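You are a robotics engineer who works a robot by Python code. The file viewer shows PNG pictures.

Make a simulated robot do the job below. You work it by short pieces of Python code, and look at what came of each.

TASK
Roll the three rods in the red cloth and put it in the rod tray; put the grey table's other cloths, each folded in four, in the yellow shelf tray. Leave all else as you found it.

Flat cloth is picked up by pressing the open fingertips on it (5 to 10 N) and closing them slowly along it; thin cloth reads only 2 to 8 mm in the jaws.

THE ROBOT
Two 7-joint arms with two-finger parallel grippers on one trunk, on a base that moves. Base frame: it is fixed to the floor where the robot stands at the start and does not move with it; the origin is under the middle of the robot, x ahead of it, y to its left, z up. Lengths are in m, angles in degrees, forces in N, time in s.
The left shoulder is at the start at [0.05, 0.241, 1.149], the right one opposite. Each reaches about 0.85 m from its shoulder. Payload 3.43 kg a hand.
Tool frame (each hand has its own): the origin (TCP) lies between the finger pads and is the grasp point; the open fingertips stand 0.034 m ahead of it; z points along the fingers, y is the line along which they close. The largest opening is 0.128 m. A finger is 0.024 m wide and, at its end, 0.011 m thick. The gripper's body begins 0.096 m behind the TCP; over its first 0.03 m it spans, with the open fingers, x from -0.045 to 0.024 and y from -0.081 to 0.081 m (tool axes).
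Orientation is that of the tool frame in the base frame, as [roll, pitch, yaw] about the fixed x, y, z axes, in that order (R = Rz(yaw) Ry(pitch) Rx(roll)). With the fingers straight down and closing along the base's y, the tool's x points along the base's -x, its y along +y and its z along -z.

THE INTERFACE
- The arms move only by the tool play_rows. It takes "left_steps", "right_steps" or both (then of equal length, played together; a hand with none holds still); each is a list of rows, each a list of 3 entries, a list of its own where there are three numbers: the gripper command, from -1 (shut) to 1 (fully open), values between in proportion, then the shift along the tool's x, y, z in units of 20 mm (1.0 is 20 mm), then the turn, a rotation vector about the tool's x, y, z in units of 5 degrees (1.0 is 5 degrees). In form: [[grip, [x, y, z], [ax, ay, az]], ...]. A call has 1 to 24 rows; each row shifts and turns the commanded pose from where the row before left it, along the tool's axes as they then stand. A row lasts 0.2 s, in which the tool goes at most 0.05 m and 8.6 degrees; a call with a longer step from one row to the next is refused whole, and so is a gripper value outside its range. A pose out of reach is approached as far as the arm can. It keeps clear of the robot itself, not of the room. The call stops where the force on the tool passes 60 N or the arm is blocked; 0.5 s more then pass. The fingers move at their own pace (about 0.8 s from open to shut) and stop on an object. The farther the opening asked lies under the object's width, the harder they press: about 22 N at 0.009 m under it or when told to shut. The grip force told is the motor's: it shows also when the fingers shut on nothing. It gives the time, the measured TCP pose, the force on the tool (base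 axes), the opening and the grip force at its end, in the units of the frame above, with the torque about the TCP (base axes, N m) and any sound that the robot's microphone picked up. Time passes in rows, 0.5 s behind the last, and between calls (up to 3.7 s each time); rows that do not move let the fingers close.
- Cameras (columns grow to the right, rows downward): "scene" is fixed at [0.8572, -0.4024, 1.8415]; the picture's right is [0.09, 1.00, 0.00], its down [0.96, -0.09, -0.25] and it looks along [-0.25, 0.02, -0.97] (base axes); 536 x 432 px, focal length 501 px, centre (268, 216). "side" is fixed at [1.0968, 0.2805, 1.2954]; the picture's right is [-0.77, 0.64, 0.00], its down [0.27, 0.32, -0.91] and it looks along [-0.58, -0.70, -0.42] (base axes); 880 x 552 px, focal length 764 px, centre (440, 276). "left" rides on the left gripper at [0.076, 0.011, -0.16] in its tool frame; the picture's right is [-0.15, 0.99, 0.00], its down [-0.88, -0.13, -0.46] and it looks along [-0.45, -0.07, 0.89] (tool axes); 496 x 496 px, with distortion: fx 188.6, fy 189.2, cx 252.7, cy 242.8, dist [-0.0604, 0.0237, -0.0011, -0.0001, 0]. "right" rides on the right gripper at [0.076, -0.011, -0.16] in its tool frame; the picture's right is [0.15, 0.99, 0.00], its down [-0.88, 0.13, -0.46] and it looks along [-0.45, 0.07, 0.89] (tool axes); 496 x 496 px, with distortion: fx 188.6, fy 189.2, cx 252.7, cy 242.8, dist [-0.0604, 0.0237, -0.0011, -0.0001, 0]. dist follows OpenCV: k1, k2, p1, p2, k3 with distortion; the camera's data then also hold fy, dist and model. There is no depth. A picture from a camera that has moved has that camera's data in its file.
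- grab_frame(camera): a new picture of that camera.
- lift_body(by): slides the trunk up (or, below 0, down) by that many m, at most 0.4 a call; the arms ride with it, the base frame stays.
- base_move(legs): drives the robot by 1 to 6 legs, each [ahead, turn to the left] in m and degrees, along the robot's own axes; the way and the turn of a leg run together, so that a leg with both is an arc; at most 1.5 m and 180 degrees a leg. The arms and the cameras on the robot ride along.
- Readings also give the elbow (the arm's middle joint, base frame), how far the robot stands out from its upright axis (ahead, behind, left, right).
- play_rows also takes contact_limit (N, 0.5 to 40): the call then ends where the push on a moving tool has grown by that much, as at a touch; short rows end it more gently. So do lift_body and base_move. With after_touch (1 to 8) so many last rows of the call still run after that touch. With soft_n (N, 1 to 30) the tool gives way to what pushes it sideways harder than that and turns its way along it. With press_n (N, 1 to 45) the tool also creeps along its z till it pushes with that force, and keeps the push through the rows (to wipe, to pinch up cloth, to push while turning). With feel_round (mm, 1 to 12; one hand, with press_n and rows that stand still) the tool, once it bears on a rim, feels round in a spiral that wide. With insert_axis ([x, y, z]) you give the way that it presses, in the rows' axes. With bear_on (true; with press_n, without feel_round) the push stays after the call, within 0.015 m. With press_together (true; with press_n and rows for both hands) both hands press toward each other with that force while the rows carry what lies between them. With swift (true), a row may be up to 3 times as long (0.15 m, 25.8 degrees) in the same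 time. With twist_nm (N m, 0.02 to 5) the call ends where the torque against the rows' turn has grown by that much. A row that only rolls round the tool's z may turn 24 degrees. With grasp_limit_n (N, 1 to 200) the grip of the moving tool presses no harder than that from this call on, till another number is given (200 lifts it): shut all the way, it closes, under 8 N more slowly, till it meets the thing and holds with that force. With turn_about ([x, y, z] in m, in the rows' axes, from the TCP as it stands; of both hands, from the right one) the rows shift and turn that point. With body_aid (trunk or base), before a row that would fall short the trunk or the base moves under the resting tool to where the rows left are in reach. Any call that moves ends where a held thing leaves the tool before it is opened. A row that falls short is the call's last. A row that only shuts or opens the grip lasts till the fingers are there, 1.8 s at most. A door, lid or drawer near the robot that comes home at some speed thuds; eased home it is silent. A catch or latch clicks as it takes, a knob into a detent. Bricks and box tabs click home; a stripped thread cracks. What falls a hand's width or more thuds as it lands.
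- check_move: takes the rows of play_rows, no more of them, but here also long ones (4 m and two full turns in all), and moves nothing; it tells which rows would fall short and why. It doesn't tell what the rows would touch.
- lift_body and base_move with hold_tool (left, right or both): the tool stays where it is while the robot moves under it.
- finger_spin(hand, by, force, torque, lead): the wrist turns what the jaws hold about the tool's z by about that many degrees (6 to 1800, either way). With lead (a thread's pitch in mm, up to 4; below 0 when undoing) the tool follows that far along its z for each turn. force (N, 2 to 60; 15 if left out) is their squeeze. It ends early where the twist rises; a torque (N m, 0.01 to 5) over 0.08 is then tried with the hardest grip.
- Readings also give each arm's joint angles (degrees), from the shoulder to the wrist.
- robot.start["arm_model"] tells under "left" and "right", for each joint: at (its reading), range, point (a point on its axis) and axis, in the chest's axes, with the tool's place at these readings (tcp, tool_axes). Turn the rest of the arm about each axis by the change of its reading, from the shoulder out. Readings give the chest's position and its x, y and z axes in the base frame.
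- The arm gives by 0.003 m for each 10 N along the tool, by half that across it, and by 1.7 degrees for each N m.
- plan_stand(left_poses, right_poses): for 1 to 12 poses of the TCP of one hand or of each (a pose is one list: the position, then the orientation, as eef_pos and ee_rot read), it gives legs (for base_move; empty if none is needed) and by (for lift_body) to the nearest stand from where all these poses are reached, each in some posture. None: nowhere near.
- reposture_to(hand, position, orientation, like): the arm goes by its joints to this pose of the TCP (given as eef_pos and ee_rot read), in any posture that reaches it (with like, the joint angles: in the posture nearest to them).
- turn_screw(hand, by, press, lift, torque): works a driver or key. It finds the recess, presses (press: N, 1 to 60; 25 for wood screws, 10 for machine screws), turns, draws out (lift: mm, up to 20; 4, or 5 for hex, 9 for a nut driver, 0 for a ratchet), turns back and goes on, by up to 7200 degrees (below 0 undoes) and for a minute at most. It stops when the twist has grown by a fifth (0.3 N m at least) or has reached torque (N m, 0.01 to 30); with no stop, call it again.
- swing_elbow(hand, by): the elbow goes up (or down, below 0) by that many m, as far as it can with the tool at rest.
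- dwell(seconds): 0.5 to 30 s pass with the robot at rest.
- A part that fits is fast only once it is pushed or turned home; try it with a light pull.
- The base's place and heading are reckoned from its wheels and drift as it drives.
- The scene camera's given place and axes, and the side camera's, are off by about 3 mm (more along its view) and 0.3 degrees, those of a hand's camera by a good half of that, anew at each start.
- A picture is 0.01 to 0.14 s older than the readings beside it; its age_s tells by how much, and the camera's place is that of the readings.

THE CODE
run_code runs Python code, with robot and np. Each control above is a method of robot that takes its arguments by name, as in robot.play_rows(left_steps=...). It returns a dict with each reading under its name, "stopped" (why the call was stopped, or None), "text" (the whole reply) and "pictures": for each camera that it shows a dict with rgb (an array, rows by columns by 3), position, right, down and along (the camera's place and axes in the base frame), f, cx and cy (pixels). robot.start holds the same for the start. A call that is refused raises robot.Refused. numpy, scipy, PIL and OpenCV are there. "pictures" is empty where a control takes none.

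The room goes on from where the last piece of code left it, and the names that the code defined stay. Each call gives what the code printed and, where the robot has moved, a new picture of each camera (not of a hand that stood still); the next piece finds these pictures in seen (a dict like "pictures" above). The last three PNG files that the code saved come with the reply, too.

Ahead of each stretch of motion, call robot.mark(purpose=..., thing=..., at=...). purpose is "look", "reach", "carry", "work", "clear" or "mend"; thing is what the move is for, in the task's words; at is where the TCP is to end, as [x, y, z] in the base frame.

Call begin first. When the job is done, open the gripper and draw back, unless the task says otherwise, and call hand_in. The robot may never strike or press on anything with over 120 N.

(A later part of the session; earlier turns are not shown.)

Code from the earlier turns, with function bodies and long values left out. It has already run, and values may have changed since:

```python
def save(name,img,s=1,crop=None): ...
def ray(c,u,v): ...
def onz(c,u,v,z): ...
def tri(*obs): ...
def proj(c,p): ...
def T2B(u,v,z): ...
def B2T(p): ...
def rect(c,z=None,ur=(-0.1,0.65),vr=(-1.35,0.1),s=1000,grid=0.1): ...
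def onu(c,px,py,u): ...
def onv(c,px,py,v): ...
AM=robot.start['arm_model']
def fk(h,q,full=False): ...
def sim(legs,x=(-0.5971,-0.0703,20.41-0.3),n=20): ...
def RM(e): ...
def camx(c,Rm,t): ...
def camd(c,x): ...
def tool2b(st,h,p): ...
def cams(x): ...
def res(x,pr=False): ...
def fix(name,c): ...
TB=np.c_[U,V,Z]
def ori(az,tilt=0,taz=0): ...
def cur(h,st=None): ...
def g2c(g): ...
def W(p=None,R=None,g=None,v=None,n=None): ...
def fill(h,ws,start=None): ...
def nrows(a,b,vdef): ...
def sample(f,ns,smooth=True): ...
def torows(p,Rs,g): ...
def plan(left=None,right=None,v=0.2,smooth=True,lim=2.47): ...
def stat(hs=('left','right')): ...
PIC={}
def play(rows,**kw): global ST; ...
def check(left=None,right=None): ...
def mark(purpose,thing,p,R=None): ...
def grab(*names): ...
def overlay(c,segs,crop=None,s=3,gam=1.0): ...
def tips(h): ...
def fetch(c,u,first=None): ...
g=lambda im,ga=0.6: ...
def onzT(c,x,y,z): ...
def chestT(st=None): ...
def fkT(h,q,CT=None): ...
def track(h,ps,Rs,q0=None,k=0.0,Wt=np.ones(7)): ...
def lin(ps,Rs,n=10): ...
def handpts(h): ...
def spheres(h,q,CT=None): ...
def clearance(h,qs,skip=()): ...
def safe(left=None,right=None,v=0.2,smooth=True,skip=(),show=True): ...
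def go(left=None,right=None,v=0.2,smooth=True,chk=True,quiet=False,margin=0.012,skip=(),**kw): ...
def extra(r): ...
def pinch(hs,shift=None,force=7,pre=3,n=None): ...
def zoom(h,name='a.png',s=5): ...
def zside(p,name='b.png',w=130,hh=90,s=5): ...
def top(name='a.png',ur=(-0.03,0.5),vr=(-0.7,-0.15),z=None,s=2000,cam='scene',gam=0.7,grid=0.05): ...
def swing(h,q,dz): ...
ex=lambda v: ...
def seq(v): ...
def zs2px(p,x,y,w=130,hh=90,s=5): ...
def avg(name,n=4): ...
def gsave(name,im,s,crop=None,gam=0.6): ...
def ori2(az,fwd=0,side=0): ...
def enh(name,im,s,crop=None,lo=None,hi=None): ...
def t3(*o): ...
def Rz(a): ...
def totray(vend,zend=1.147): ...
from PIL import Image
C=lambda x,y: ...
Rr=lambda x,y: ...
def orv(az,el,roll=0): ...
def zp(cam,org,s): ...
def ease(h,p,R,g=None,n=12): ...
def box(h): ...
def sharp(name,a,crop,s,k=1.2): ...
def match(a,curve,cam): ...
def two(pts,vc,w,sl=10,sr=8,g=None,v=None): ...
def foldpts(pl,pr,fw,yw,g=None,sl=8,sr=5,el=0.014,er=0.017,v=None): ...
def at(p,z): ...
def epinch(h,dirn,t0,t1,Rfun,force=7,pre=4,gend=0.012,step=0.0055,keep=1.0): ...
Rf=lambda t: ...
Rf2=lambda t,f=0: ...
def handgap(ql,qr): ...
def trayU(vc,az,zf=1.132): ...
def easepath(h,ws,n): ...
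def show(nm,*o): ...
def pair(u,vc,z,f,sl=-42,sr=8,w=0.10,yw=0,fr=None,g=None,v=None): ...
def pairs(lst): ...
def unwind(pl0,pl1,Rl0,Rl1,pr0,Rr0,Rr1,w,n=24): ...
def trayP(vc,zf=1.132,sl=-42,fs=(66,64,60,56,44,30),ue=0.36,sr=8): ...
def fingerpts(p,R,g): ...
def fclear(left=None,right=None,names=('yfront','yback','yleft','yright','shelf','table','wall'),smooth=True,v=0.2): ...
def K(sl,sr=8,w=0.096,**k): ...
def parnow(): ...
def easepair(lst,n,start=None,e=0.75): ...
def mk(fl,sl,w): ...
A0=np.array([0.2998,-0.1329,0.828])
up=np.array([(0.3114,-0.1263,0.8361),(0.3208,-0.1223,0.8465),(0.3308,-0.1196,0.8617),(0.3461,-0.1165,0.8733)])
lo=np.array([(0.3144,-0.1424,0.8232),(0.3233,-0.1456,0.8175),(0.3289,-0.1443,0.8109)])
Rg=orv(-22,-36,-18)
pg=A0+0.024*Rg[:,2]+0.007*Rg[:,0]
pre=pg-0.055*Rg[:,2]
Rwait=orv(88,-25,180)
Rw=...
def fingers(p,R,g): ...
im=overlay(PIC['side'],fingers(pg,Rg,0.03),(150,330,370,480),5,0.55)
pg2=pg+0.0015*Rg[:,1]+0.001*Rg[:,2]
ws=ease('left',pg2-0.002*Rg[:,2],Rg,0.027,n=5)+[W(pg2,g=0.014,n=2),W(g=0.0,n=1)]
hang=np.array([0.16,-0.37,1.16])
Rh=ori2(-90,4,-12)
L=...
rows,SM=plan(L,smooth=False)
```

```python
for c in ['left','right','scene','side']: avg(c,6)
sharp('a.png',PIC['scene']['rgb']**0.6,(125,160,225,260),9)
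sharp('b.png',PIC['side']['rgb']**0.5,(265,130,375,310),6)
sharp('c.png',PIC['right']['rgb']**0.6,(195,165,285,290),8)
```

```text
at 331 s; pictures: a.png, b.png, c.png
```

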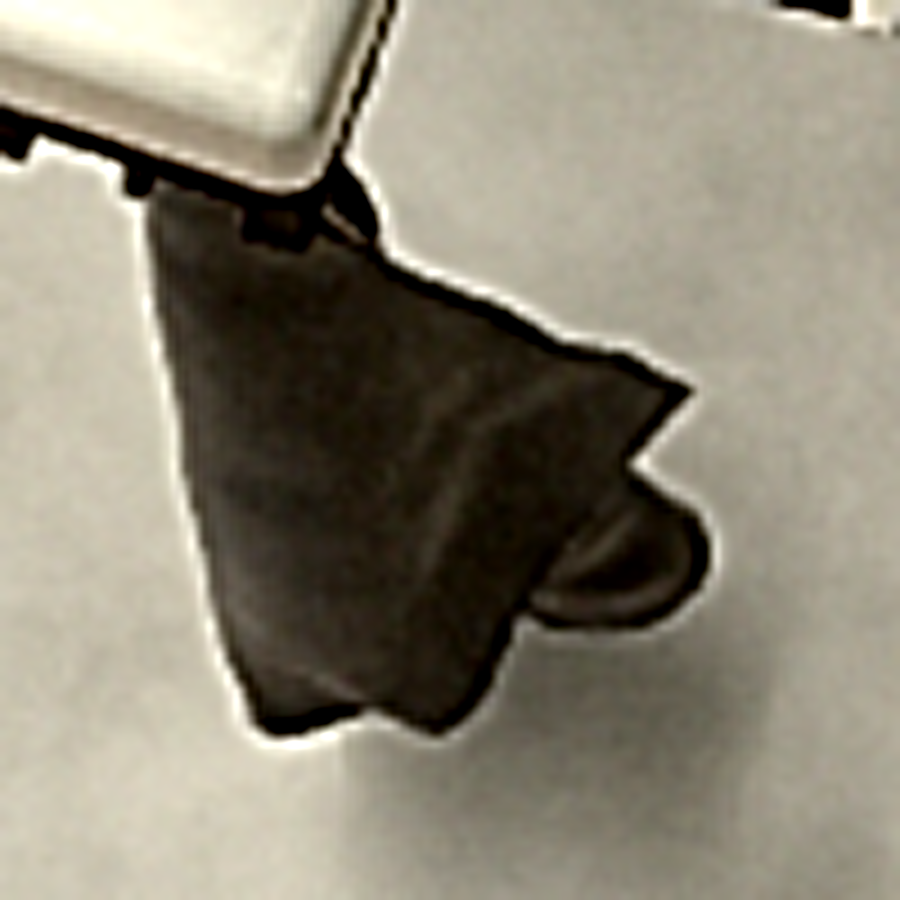

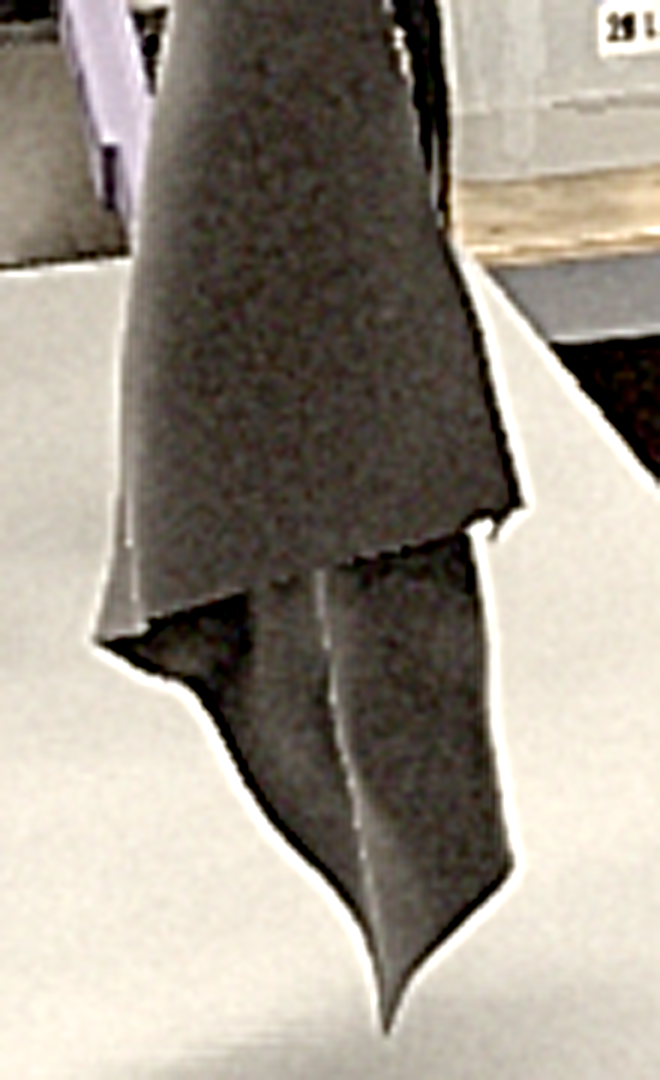

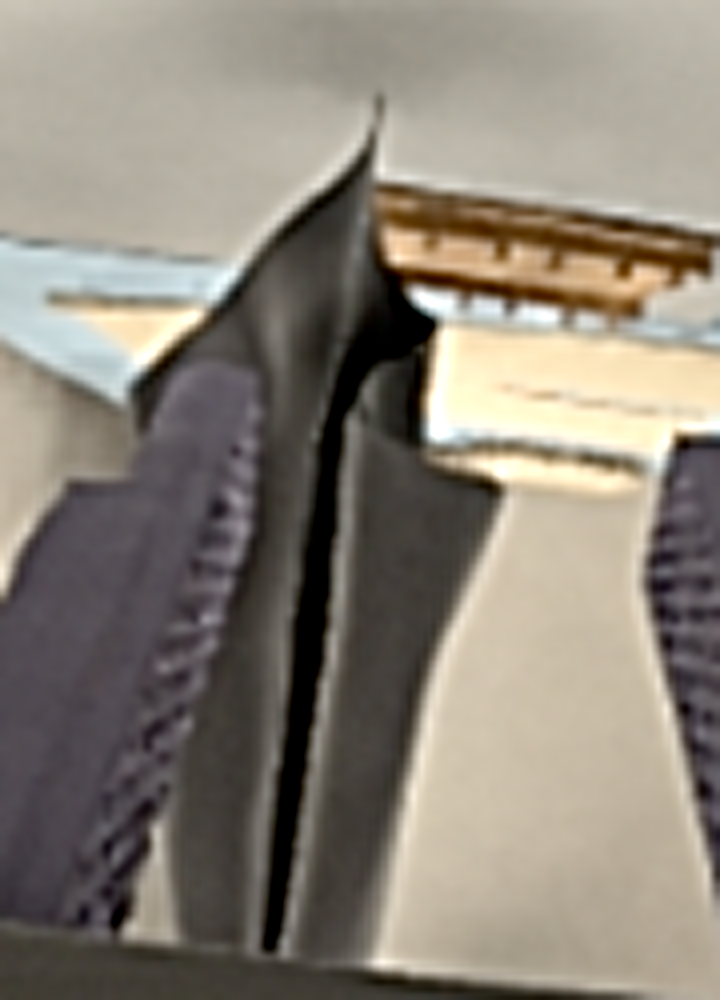

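```python
S=zp('scene',(125,160),9);D=zp('side',(265,130),6);Rr=zp('right',(195,165),8);Lc=zp('left',(160,110),5)
print('near corner',t3(S(692,388),D(523,508)))
print('foot',t3(D(386,1035),Rr(380,95)))
print('far tip',t3(D(495,538),Rr(500,488)),'alt',t3(D(523,508),Rr(500,488)))
print('left cam tip',t3(Lc(572,555),Rr(500,488)),t3(Lc(572,555),D(523,508)),t3(Lc(572,555),D(495,538)),t3(Lc(560,520),D(495,538)),t3(Lc(560,520),Rr(500,488)))
print('fold1',t3(S(435,735),D(140,630)),'fold2',t3(S(265,730),D(98,640)),'loop',t3(S(705,545),D(512,865)))
for p in [(358,410),(400,447),(450,472),(500,488)]:
    print(p,match(Rr(*p),[(460,420),(490,340),(510,303),(550,303),(582,330),(580,400),(555,430),(562,510),(540,527)],Lc))
```

```text
near corner (array([ 0.1387, -0.3338,  0.9538]), np.float64(0.0005))
foot (array([ 0.1685, -0.3773,  0.8117]), np.float64(0.0003))
far tip (array([ 0.1252, -0.4164,  0.9181]), np.float64(0.0034)) alt (array([ 0.1214, -0.4203,  0.9207]), np.float64(0.0013))
left cam tip (array([ 0.1275, -0.3317,  0.915 ]), np.float64(0.0095)) (array([ 0.1375, -0.3375,  0.9523]), np.float64(0.0009)) (array([ 0.1407, -0.3372,  0.9462]), np.float64(0.0042)) (array([ 0.141 , -0.3516,  0.9409]), np.float64(0.0008)) (array([ 0.1298, -0.3489,  0.9161]), np.float64(0.0109))
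fold1 (array([ 0.2173, -0.3696,  0.9227]), np.float64(0.0006)) fold2 (array([ 0.2226, -0.4086,  0.9062]), np.float64(0.0002)) loop (array([ 0.1485, -0.3375,  0.8686]), np.float64(0.0034))
(358, 410) (array([ 0.1602, -0.4365,  0.9066]), np.float64(0.0002), array([495., 330.]))
(400, 447) (array([ 0.1506, -0.345 ,  0.9071]), np.float64(0.0), array([540., 527.]))
(450, 472) (array([ 0.135 , -0.3922,  0.9158]), np.float64(0.0002), array([562., 422.]))
(500, 488) (array([ 0.1226, -0.4221,  0.9201]), np.float64(0.0), array([581., 349.]))
at 331 s; pictures: none, as the robot has not moved
```

```python
print(AM['left']['range'],AM['right']['range'])
avg('left',10)
sharp('a.png',PIC['left']['rgb'],(225,160,290,235),13,1.5)
for q in [(582,330),(582,365),(580,400),(568,415),(555,430)]: print(q,t3(Lc(*q),D(495,538)))
im=overlay(PIC['scene'],[[(0.1226,-0.422,0.92)],[(0.125,-0.40,0.925)],[(0.16,-0.4365,0.907)]],(110,140,225,260),7,0.5);Image.fromarray(im).save('b.png')
```

```text
[[-66.0, 170.0], [-23.0, 147.0], [-147.0, 147.0], [2.0, 144.0], [-164.0, 164.0], [-115.0, 115.0], [-172.0, 172.0]] [[-66.0, 170.0], [-23.0, 147.0], [-147.0, 147.0], [2.0, 144.0], [-164.0, 164.0], [-115.0, 115.0], [-172.0, 172.0]]
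(582, 330) (array([ 0.1232, -0.431 ,  0.9106]), np.float64(0.0019))
(582, 365) (array([ 0.1256, -0.416 ,  0.9163]), np.float64(0.0026))
(580, 400) (array([ 0.1285, -0.4012,  0.9219]), np.float64(0.0028))
(568, 415) (array([ 0.1322, -0.3951,  0.9244]), np.float64(0.0005))
(555, 430) (array([ 0.1361, -0.389 ,  0.9269]), np.float64(0.0021))
at 331 s; pictures: a.png, b.png
```

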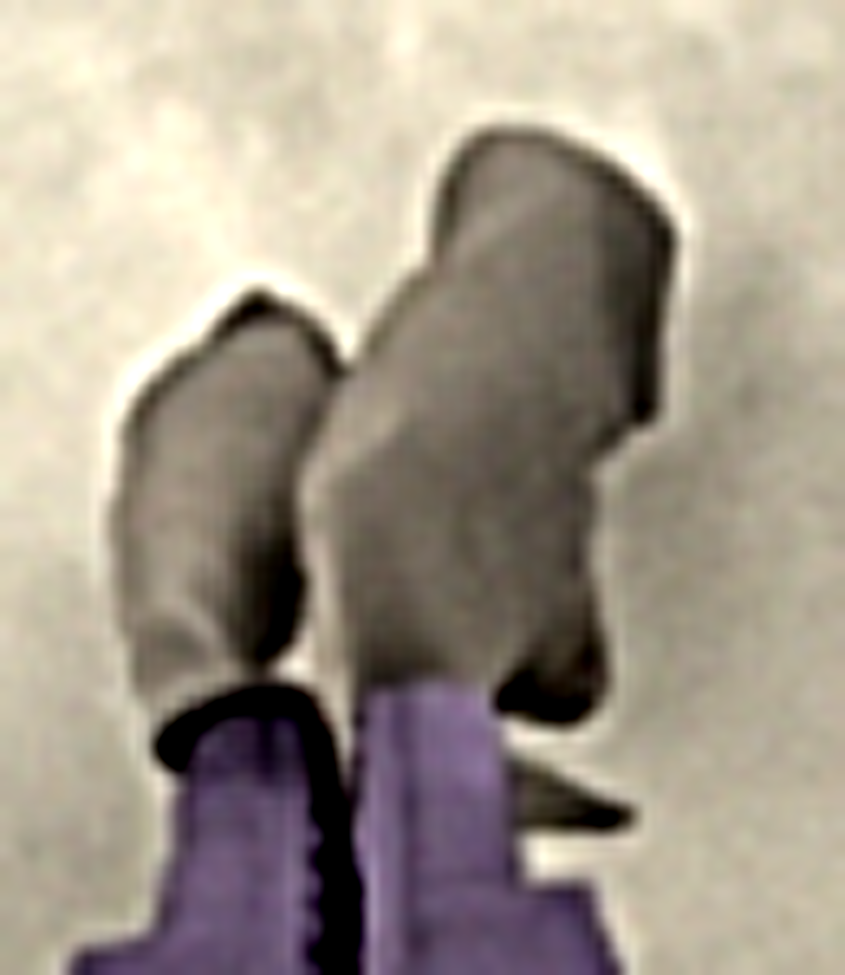

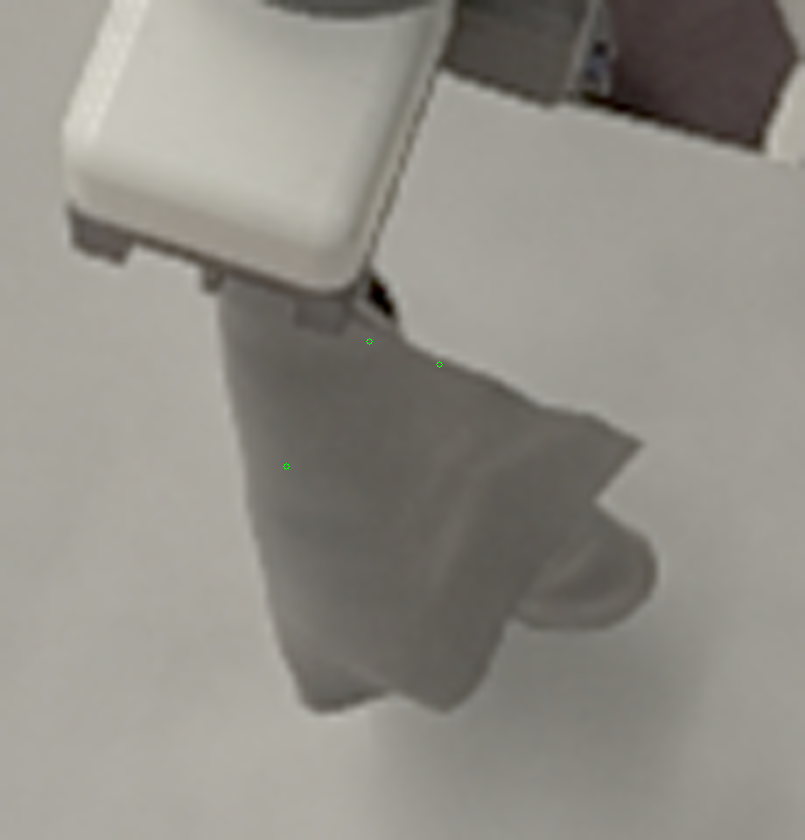

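```python
for tip,az,t in [((0.21,-0.37,1.17),-190,48),((0.21,-0.37,1.17),-230,45),((0.19,-0.40,1.17),-270,45)]:
    R1=ori(az,t,az+180)
    L=easepath('left',[W((0.18,-0.37,1.168),ori(-135,14,10)),W((0.2,-0.37,1.17),ori(-170,34,10)),W(tip,R1)],24)
    safe(L,smooth=False);rows,SM=plan(L,smooth=False);print(az,len(rows['left']),robot.check_move(left_steps=rows['left'][:24])['text'][:300])
```

```text
left 24 rows; end q [ 125.   47.  -79.  131.  -94.   89. -104.] elbow [-0.   -0.04  1.28] {}
-190 24 every row is in reach
left 32 rows; end q [ 108.   61.  -67.  119.  -73.   75. -165.] elbow [-0.03  0.01  1.21] {}
-230 32 every row is in reach
left 36 rows; end q [  73.   21.  -13.   96.  -80.  115. -172.] elbow [ 0.1  -0.14  1.08] {}
-270 36 every row is in reach
at 331 s; pictures: scene, side
```

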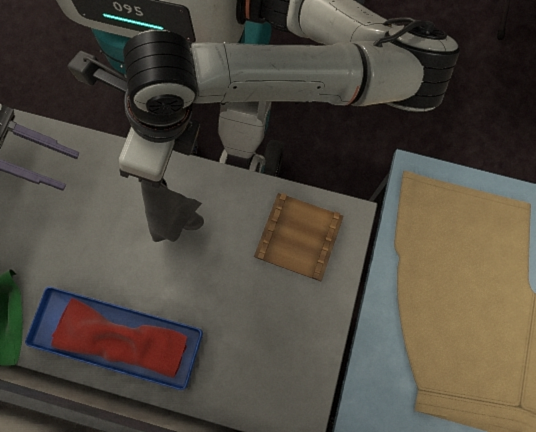

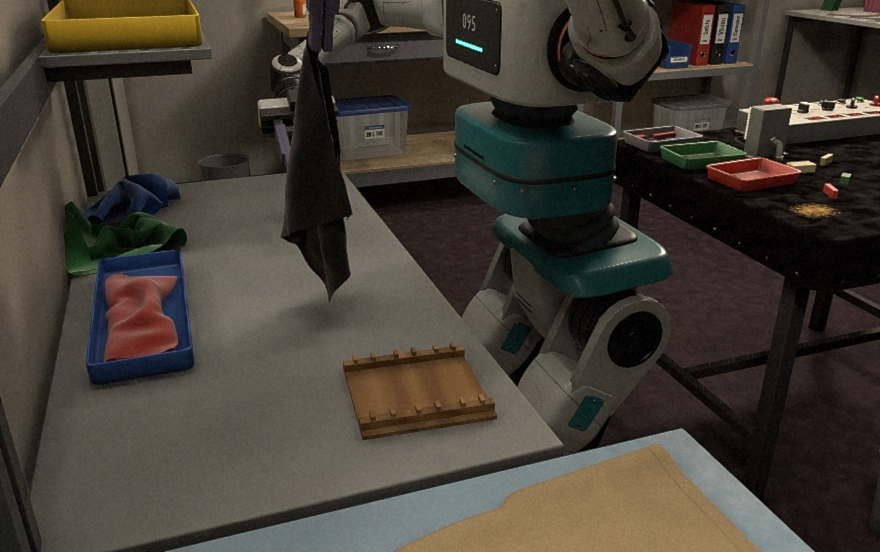

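```python
R1=ori(-190,48,-10);tip=(0.21,-0.37,1.175)
L=easepath('left',[W((0.18,-0.37,1.168),ori(-135,14,10)),W((0.2,-0.37,1.172),ori(-170,34,10)),W(tip,R1)],22)
mark('work','black cloth',tip,R1)
go(L,smooth=False)
robot.dwell(seconds=1.0)
for c in ['left','right','scene','side']: avg(c,5)
gsave('a.png',PIC['scene']['rgb'],6,(80,140,240,290),0.5)
gsave('b.png',PIC['side']['rgb'],3,(180,0,440,380),0.5)
gsave('c.png',PIC['right']['rgb'],5,(150,140,330,300),0.55)
```

```text
left tip [ 0.2104 -0.37    1.1747] z [ 0.73 -0.13 -0.67] x [-0.66  0.12 -0.74] gap 0.002 gf 21.7 F [-0.5  0.2 -1.2] q [129.4, 46.8, -82.7, 129.8, -92.3, 86.6, -105.2] elb [-0.01 -0.04  1.3 ]
at 340 s; pictures: scene, left, side, a.png, b.png, c.png
```

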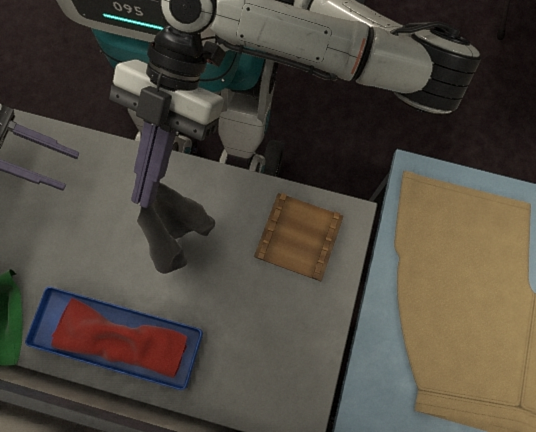

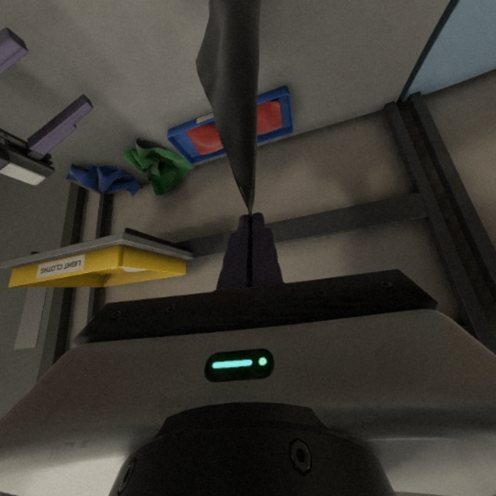

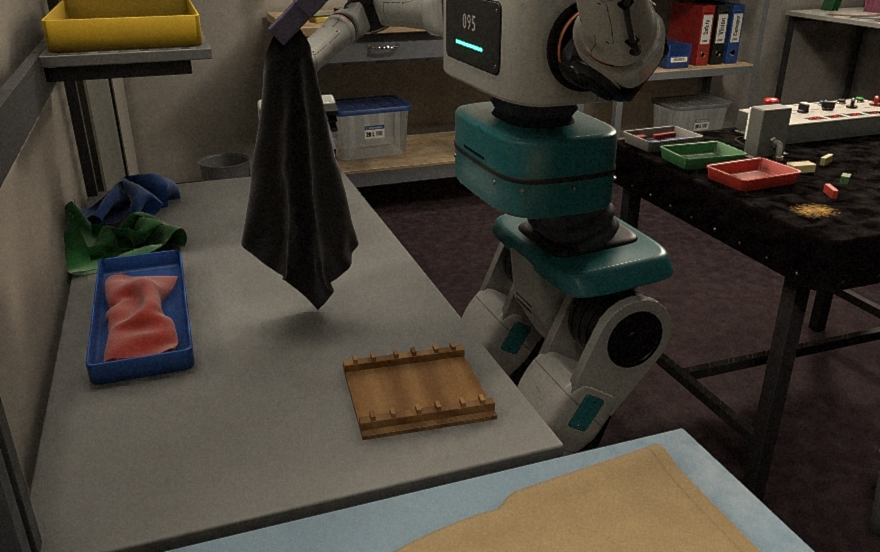

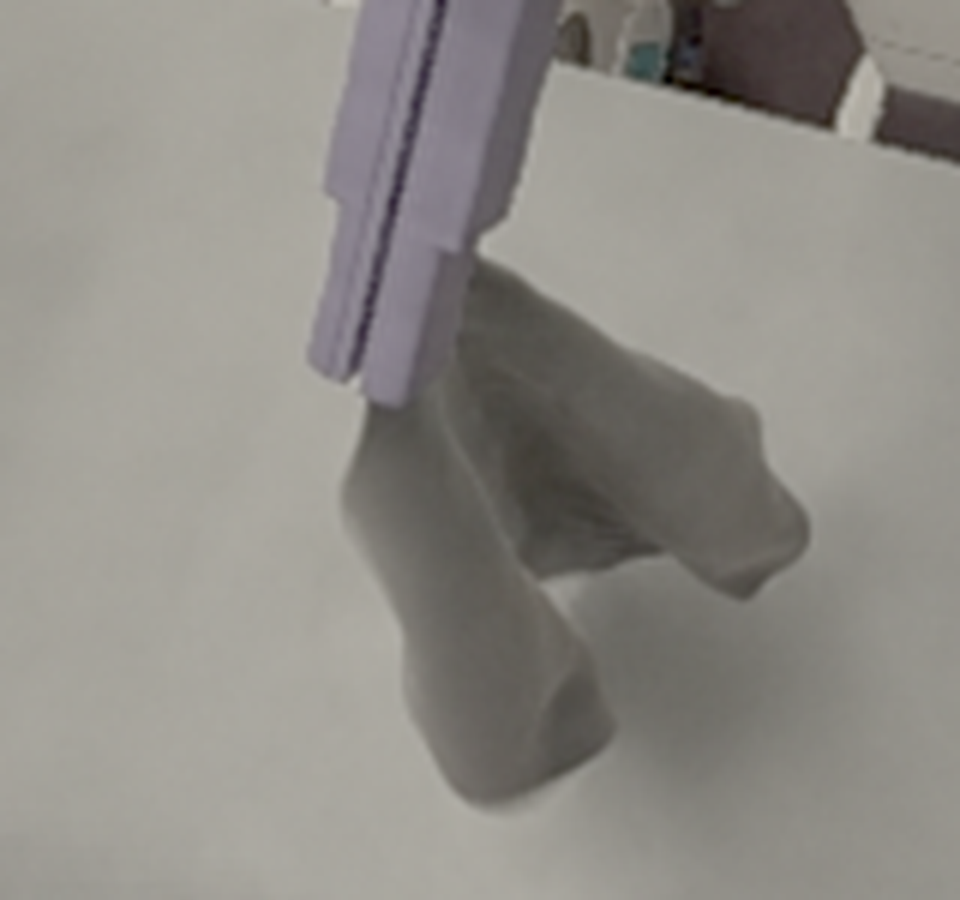

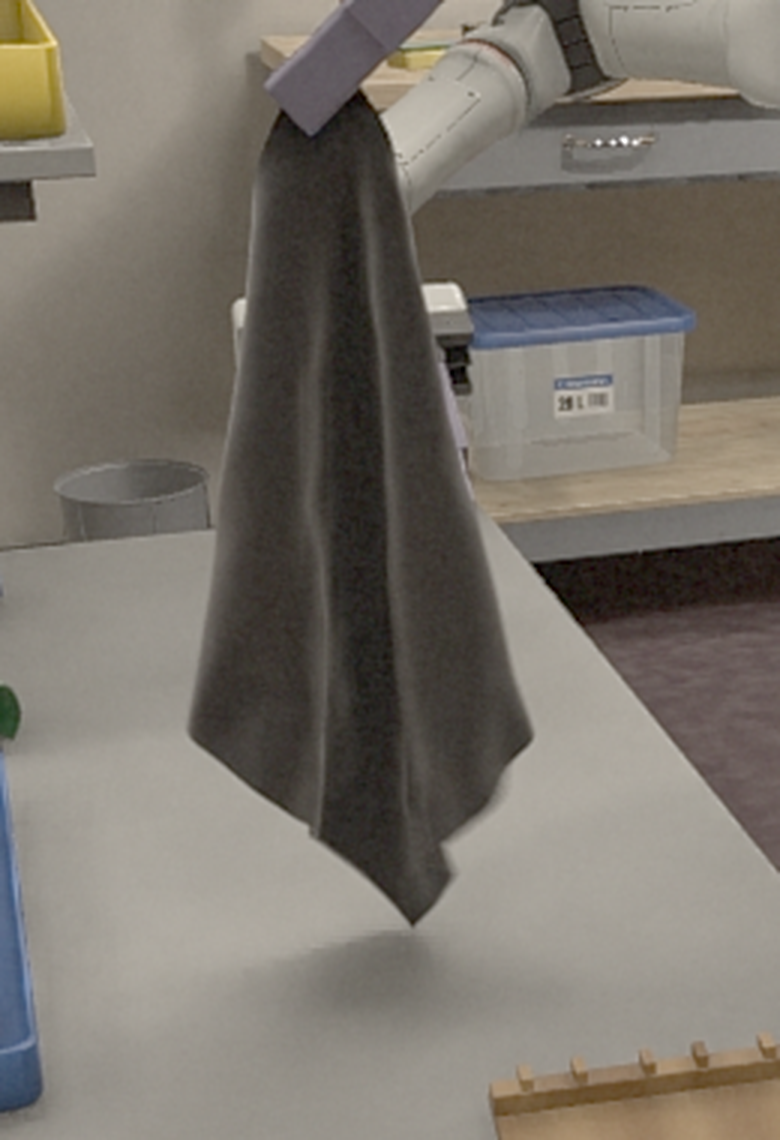

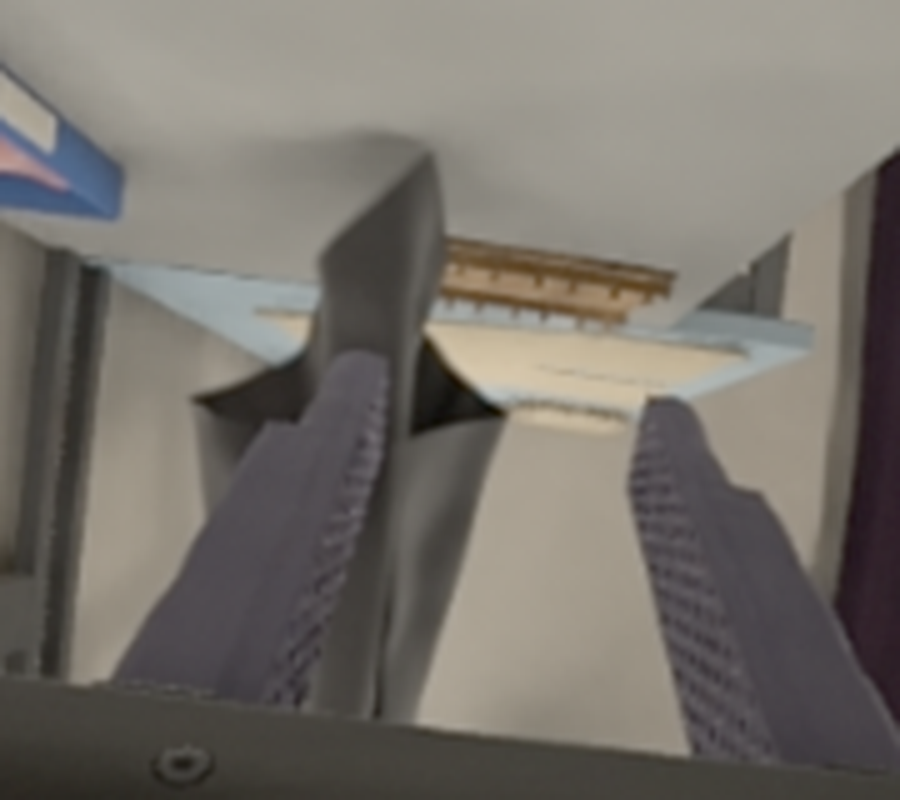

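```python
for c in ['left','right','scene','side']: avg(c,8)
sharp('a.png',PIC['right']['rgb']**0.5,(180,160,265,290),8,1.0)
sharp('b.png',PIC['left']['rgb']**0.5,(170,0,290,225),4.5,1.0)
S=zp('scene',(80,140),6);D=zp('side',(180,0),3);Rr=zp('right',(150,140),5)
print('fold -u',t3(D(533,738),Rr(505,412)),t3(D(533,738),S(750,403)))
print('fold +u',t3(D(190,735),Rr(195,400)),t3(D(190,735),S(480,805)))
print('foot',t3(D(413,925),Rr(430,152)),t3(D(413,925),S(745,598)))
print('pleat',t3(D(312,833),Rr(322,258)),t3(D(312,833),S(540,580)))
```

```text
fold -u (array([ 0.1346, -0.335 ,  0.9086]), np.float64(0.0009)) (array([ 0.1338, -0.3348,  0.9091]), np.float64(0.0))
fold +u (array([ 0.2791, -0.3601,  0.9219]), np.float64(0.0026)) (array([ 0.2782, -0.3766,  0.9137]), np.float64(0.0024))
foot (array([ 0.1842, -0.3846,  0.8017]), np.float64(0.0003)) (array([ 0.1877, -0.332 ,  0.8292]), np.float64(0.0052))
pleat (array([ 0.226 , -0.3862,  0.855 ]), np.float64(0.0008)) (array([ 0.2121, -0.3963,  0.8521]), np.float64(0.0135))
at 342 s; pictures: a.png, b.png
```

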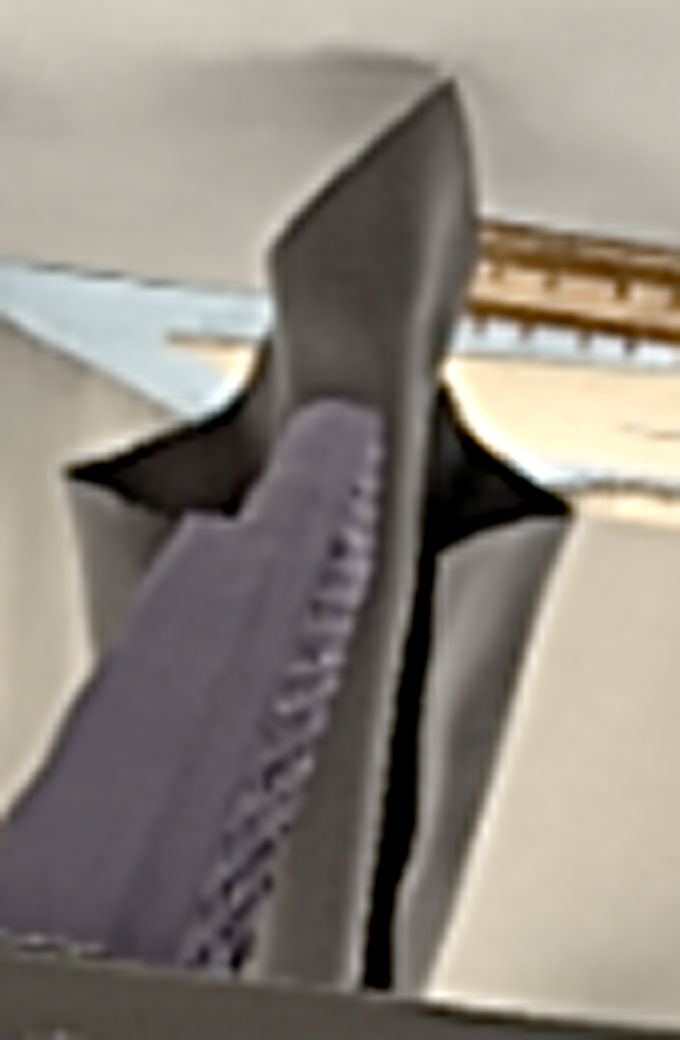

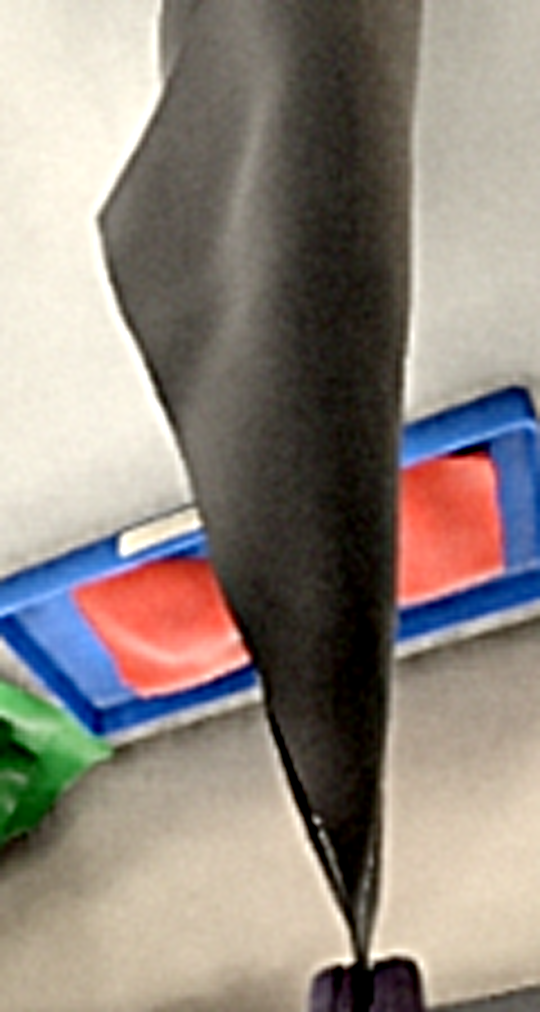

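```python
Rr=zp('right',(180,160),8);Lc=zp('left',(170,0),4.5)
C2,e=t3(Lc(100,215),Rr(438,558));print('corner',C2,e)
edgeR=[(438,558),(432,650),(422,750),(412,860),(398,900),(400,985)];botR=[(438,558),(480,535),(530,520),(572,510)]
for q in [(125,310),(165,400),(200,510)]: print('edge12',q,match(Lc(*q),edgeR,Rr))
for q in [(130,150),(165,75),(185,20)]: print('edge23',q,match(Lc(*q),botR,Rr))
print('fold',t3(D(533,738),Rr(572,510)))
for q in [(430,130),(470,200),(470,280),(440,360)]: print(q, match(Rr(*q),[(413,925),(453,877),(440,845),(490,810),(533,738)],D))
gsave('a.png',PIC['scene']['rgb'],6,(80,140,240,290),0.5)
gsave('b.png',PIC['side']['rgb'],3,(180,0,440,380),0.5)
```

```text
corner [ 0.1688 -0.4126  0.9336] 0.0005
edge12 (125, 310) (array([ 0.1672, -0.4048,  0.9797]), np.float64(0.0003), array([424., 732.]))
edge12 (165, 400) (array([ 0.1671, -0.3944,  1.0191]), np.float64(0.0), array([408., 871.]))
edge12 (200, 510) (array([ 0.1678, -0.3874,  1.0544]), np.float64(0.0025), array([400., 985.]))
edge23 (130, 150) (array([ 0.1626, -0.3984,  0.9282]), np.float64(0.0001), array([465., 543.]))
edge23 (165, 75) (array([ 0.1557, -0.383 ,  0.9232]), np.float64(0.0001), array([494., 531.]))
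edge23 (185, 20) (array([ 0.15  , -0.3739,  0.9201]), np.float64(0.0003), array([516., 524.]))
fold (array([ 0.1342, -0.3311,  0.9109]), np.float64(0.0006))
(430, 130) (array([ 0.1881, -0.3678,  0.8103]), np.float64(0.0009), array([413., 925.]))
(470, 200) (array([ 0.1755, -0.3615,  0.827 ]), np.float64(0.0001), array([438., 894.]))
(470, 280) (array([ 0.1727, -0.3568,  0.8493]), np.float64(0.0), array([444., 854.]))
(440, 360) (array([ 0.1838, -0.2939,  0.8642]), np.float64(0.0001), array([446., 886.]))
at 342 s; pictures: a.png, b.png
```

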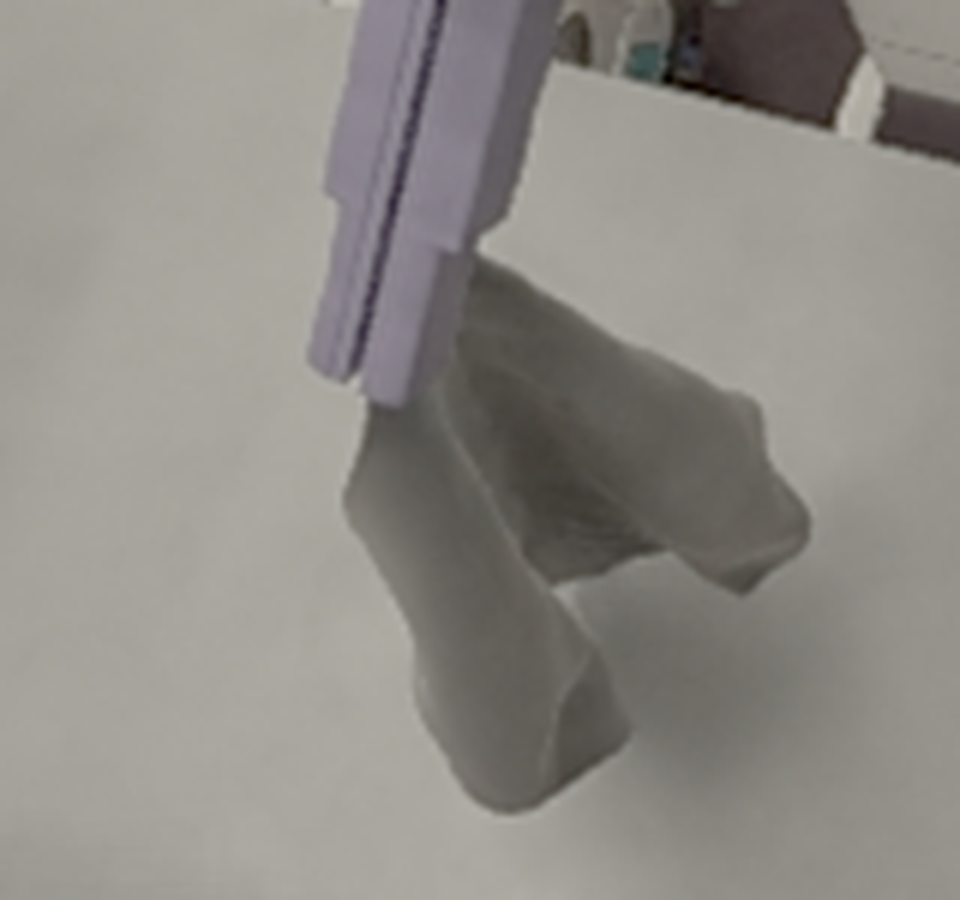

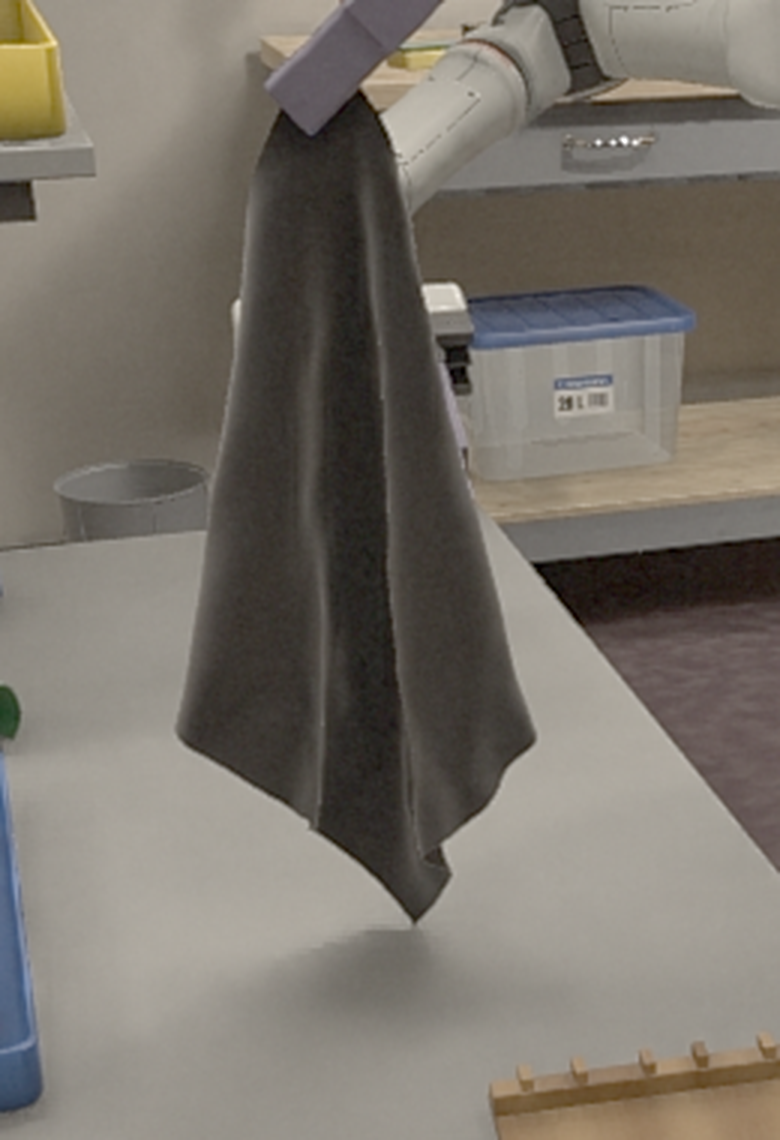

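```python
R1=ori(-208,48,-28);tip=np.array((0.195,-0.36,1.163))
Cx=tip+Rz(-18)@(C2-cur('left')[0]);print(Cx)
Rq=orv(92,-25,180);pre=Cx+[0,0,0.012]-0.045*Rq[:,2]
L=easepath('left',[W((0.20,-0.363,1.175),ori(-204,48,-24)),W(tip,R1)],12);Rw=ease('right',pre,Rq,0.04,n=12)
safe(L,Rw,smooth=False)
mark('reach','black cloth',pre,Rq)
go(L,Rw,smooth=False)
robot.dwell(seconds=1.0)
for c in ['left','right','scene','side']: avg(c,5)
sharp('a.png',PIC['right']['rgb']**0.5,(180,110,320,290),6,0.8)
sharp('b.png',PIC['left']['rgb']**0.5,(140,0,290,225),4.5,0.8)
```

```text
[ 0.1423 -0.3877  0.922 ]
left 12 rows; end q [ 121.   61.  -76.  133.  -86.   76. -130.] elbow [-0.05  0.01  1.24] {}
right 12 rows; end q [  89.   47. -105.  118.  135.  -21.  -59.] elbow [ 0.05 -0.95  1.14] {}
left tip [ 0.1955 -0.3607  1.1633] z [ 0.66 -0.35 -0.67] x [-0.59  0.31 -0.74] gap 0.002 gf 22.4 F [0.3 1.1 0.8] q [122.7, 61.2, -77.9, 132.8, -85.7, 75.6, -129.6] elb [-0.05  0.01  1.24]
right tip [ 0.1437 -0.4286  0.9538] z [-0.03  0.91 -0.42] x [ 0.02 -0.42 -0.91] gap 0.0392 gf 0.1 F [-1.1  0.2 -0.4] q [90.2, 46.2, -106.6, 118.3, 137.8, -20.1, -62.0] elb [ 0.05 -0.95  1.15]
at 347 s; pictures: scene, right, left, side, a.png, b.png
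```

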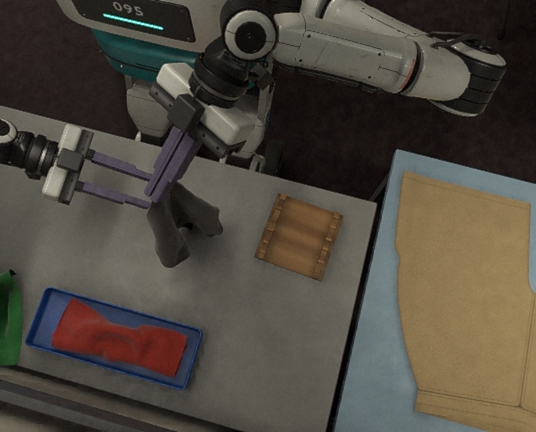

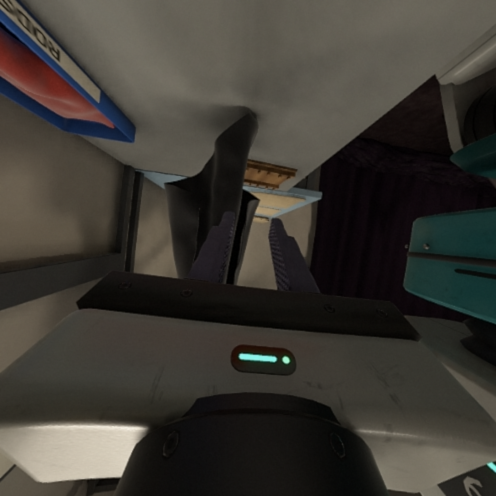

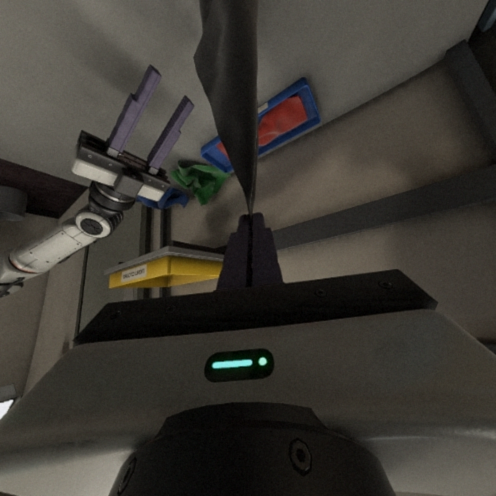

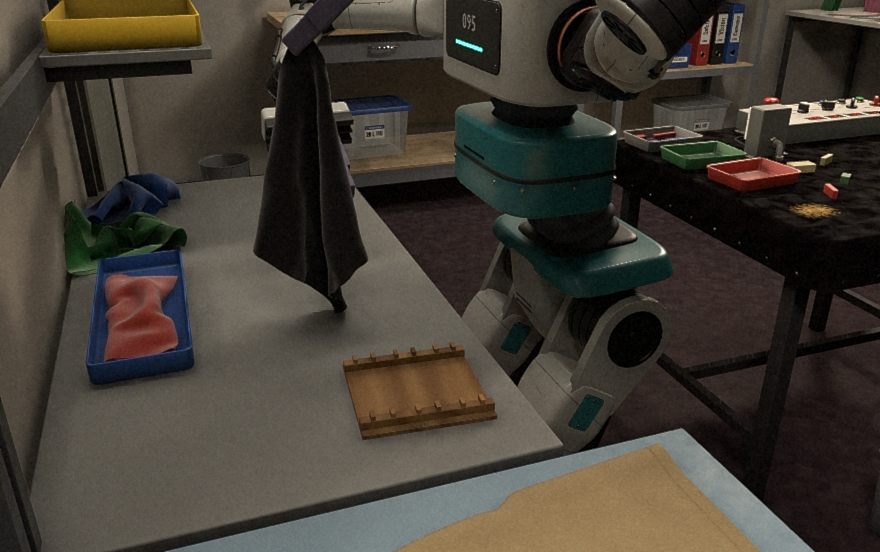

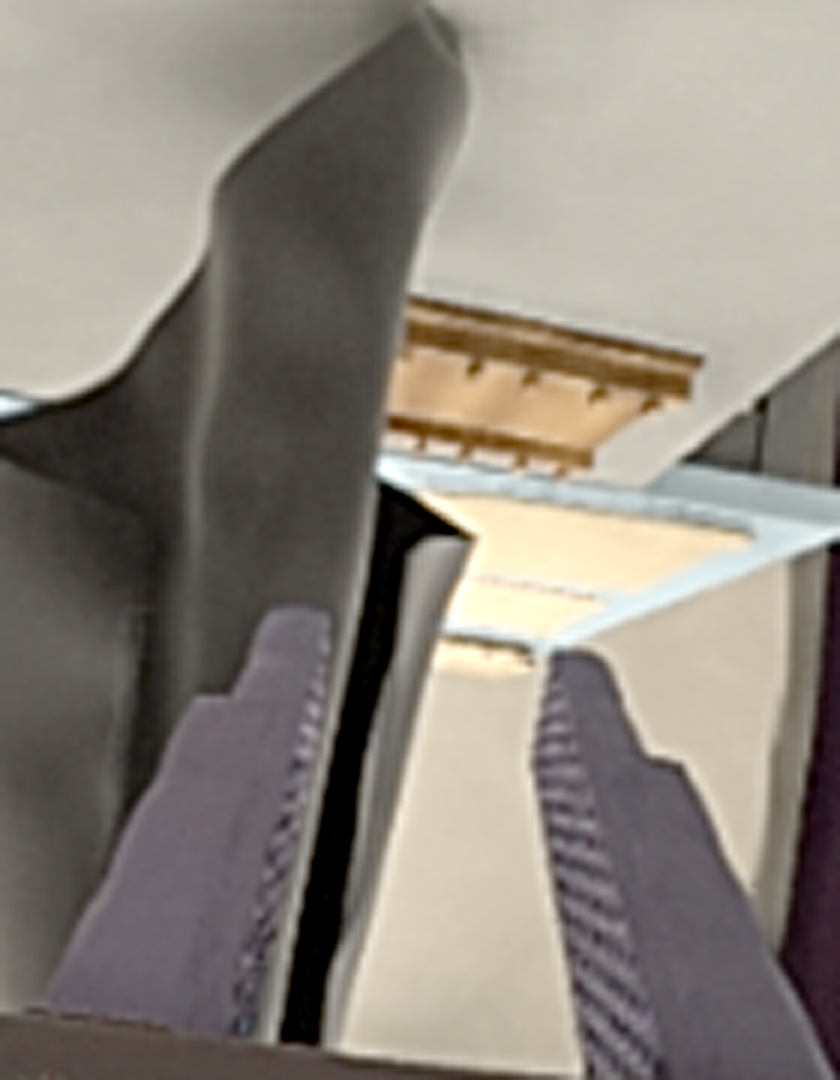

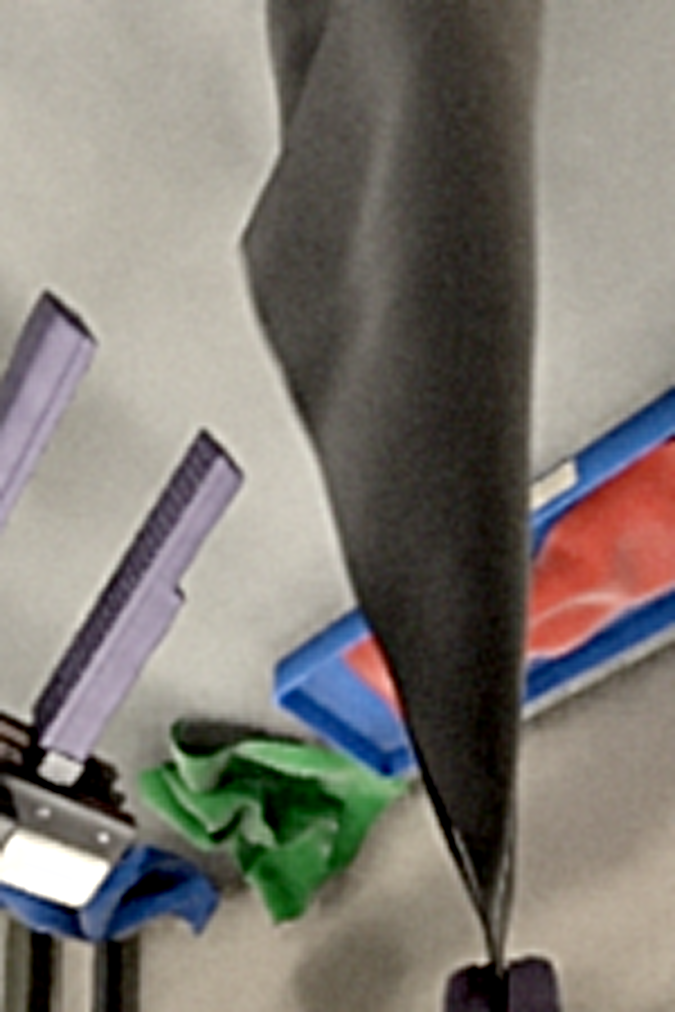

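```python
Rr=zp('right',(180,110),6);Lc=zp('left',(140,0),4.5)
edgeR=[(472,540),(430,536),(408,550),(398,620),(378,700),(362,790),(350,900),(330,990)]
pr,RR=cur('right')
C2,e,q=match(Lc(243,243),edgeR,Rr);print('corner',C2,e,q,((C2-pr)@RR).round(4))
for q in [(265,330),(310,430),(345,560),(283,150),(310,60)]:
    T,e,qq=match(Lc(*q),edgeR,Rr);print(q,T,e,qq,((T-pr)@RR).round(4))
ple=[(468,90),(425,220),(400,350),(378,470),(352,600),(325,750),(300,900)]
for q in [(268,10),(272,70),(281,140)]:
    T,e,qq=match(Lc(*q),ple,Rr);print('pleat',q,T,e,qq,((T-pr)@RR).round(4))
for q in ple[2:6]:
    o,d=ray(PIC['right'],*Rr(*q)[1:]);o=B2T(o);d=TB.T@d;print(q,[(o+d*(vv-o[1])/d[1]).round(3) for vv in (-0.385,-0.36)])
```

```text
corner [ 0.1486 -0.3943  0.9213] 0.0 [412. 547.] [ 0.0151 -0.0061  0.0446]
(265, 330) [ 0.1513 -0.3891  0.9595] 0.0001 [374. 725.] [-0.0216 -0.0091  0.0331]
(310, 430) [ 0.1519 -0.3744  1.0098] 0.0002 [341. 941.] [-0.0735 -0.0103  0.0251]
(345, 560) [ 0.1615 -0.3797  1.0271] 0.0109 [330. 990.] [-0.0867 -0.0198  0.0127]
(283, 150) [ 0.1443 -0.3718  0.9145] 0.0 [426. 539.] [ 0.0116 -0.0026  0.068 ]
(310, 60) [ 0.1385 -0.3545  0.9102] 0.0001 [445. 537.] [0.0081 0.0025 0.0857]
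pleat (268, 10) [ 0.1513 -0.3816  0.8265] 0.0001 [452. 137.] [ 0.0957 -0.009   0.0961]
pleat (272, 70) [ 0.1544 -0.3846  0.8447] 0.0001 [429. 208.] [ 0.0805 -0.0121  0.0856]
pleat (281, 140) [ 0.1564 -0.3844  0.8742] 0.0001 [402. 338.] [ 0.0538 -0.0142  0.0733]
(400, 350) [array([ 0.156, -0.385,  0.877]), array([ 0.156, -0.36 ,  0.868])]
(378, 470) [array([ 0.158, -0.385,  0.904]), array([ 0.157, -0.36 ,  0.898])]
(352, 600) [array([ 0.16 , -0.385,  0.933]), array([ 0.159, -0.36 ,  0.93 ])]
(325, 750) [array([ 0.161, -0.385,  0.966]), array([ 0.161, -0.36 ,  0.966])]
at 347 s; pictures: none, as the robot has not moved
```

```python
t1=pr+RR@np.array([0.006,0.0035,0.035]);t2=pr+RR@np.array([0.0075,0.0055,0.068])
mark('reach','black cloth',t2,RR)
go(right=easepath('right',[W(t1,RR,0.03),W(t2,RR,0.03)],7),smooth=False)
for c in ['left','right']: avg(c,5)
sharp('a.png',PIC['right']['rgb']**0.5,(180,110,320,290),6,0.8)
sharp('b.png',PIC['left']['rgb']**0.5,(140,0,290,150),6,0.8)
```

```text
right tip [ 0.1371 -0.3704  0.9176] z [-0.03  0.91 -0.42] x [ 0.02 -0.42 -0.91] gap 0.0302 gf 0.0 F [-0.4 -1.2 -0.3] q [87.8, 34.0, -110.6, 113.8, 133.1, -10.5, -57.7] elb [ 0.09 -0.89  1.13]
at 350 s; pictures: scene, right, side, a.png, b.png
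```

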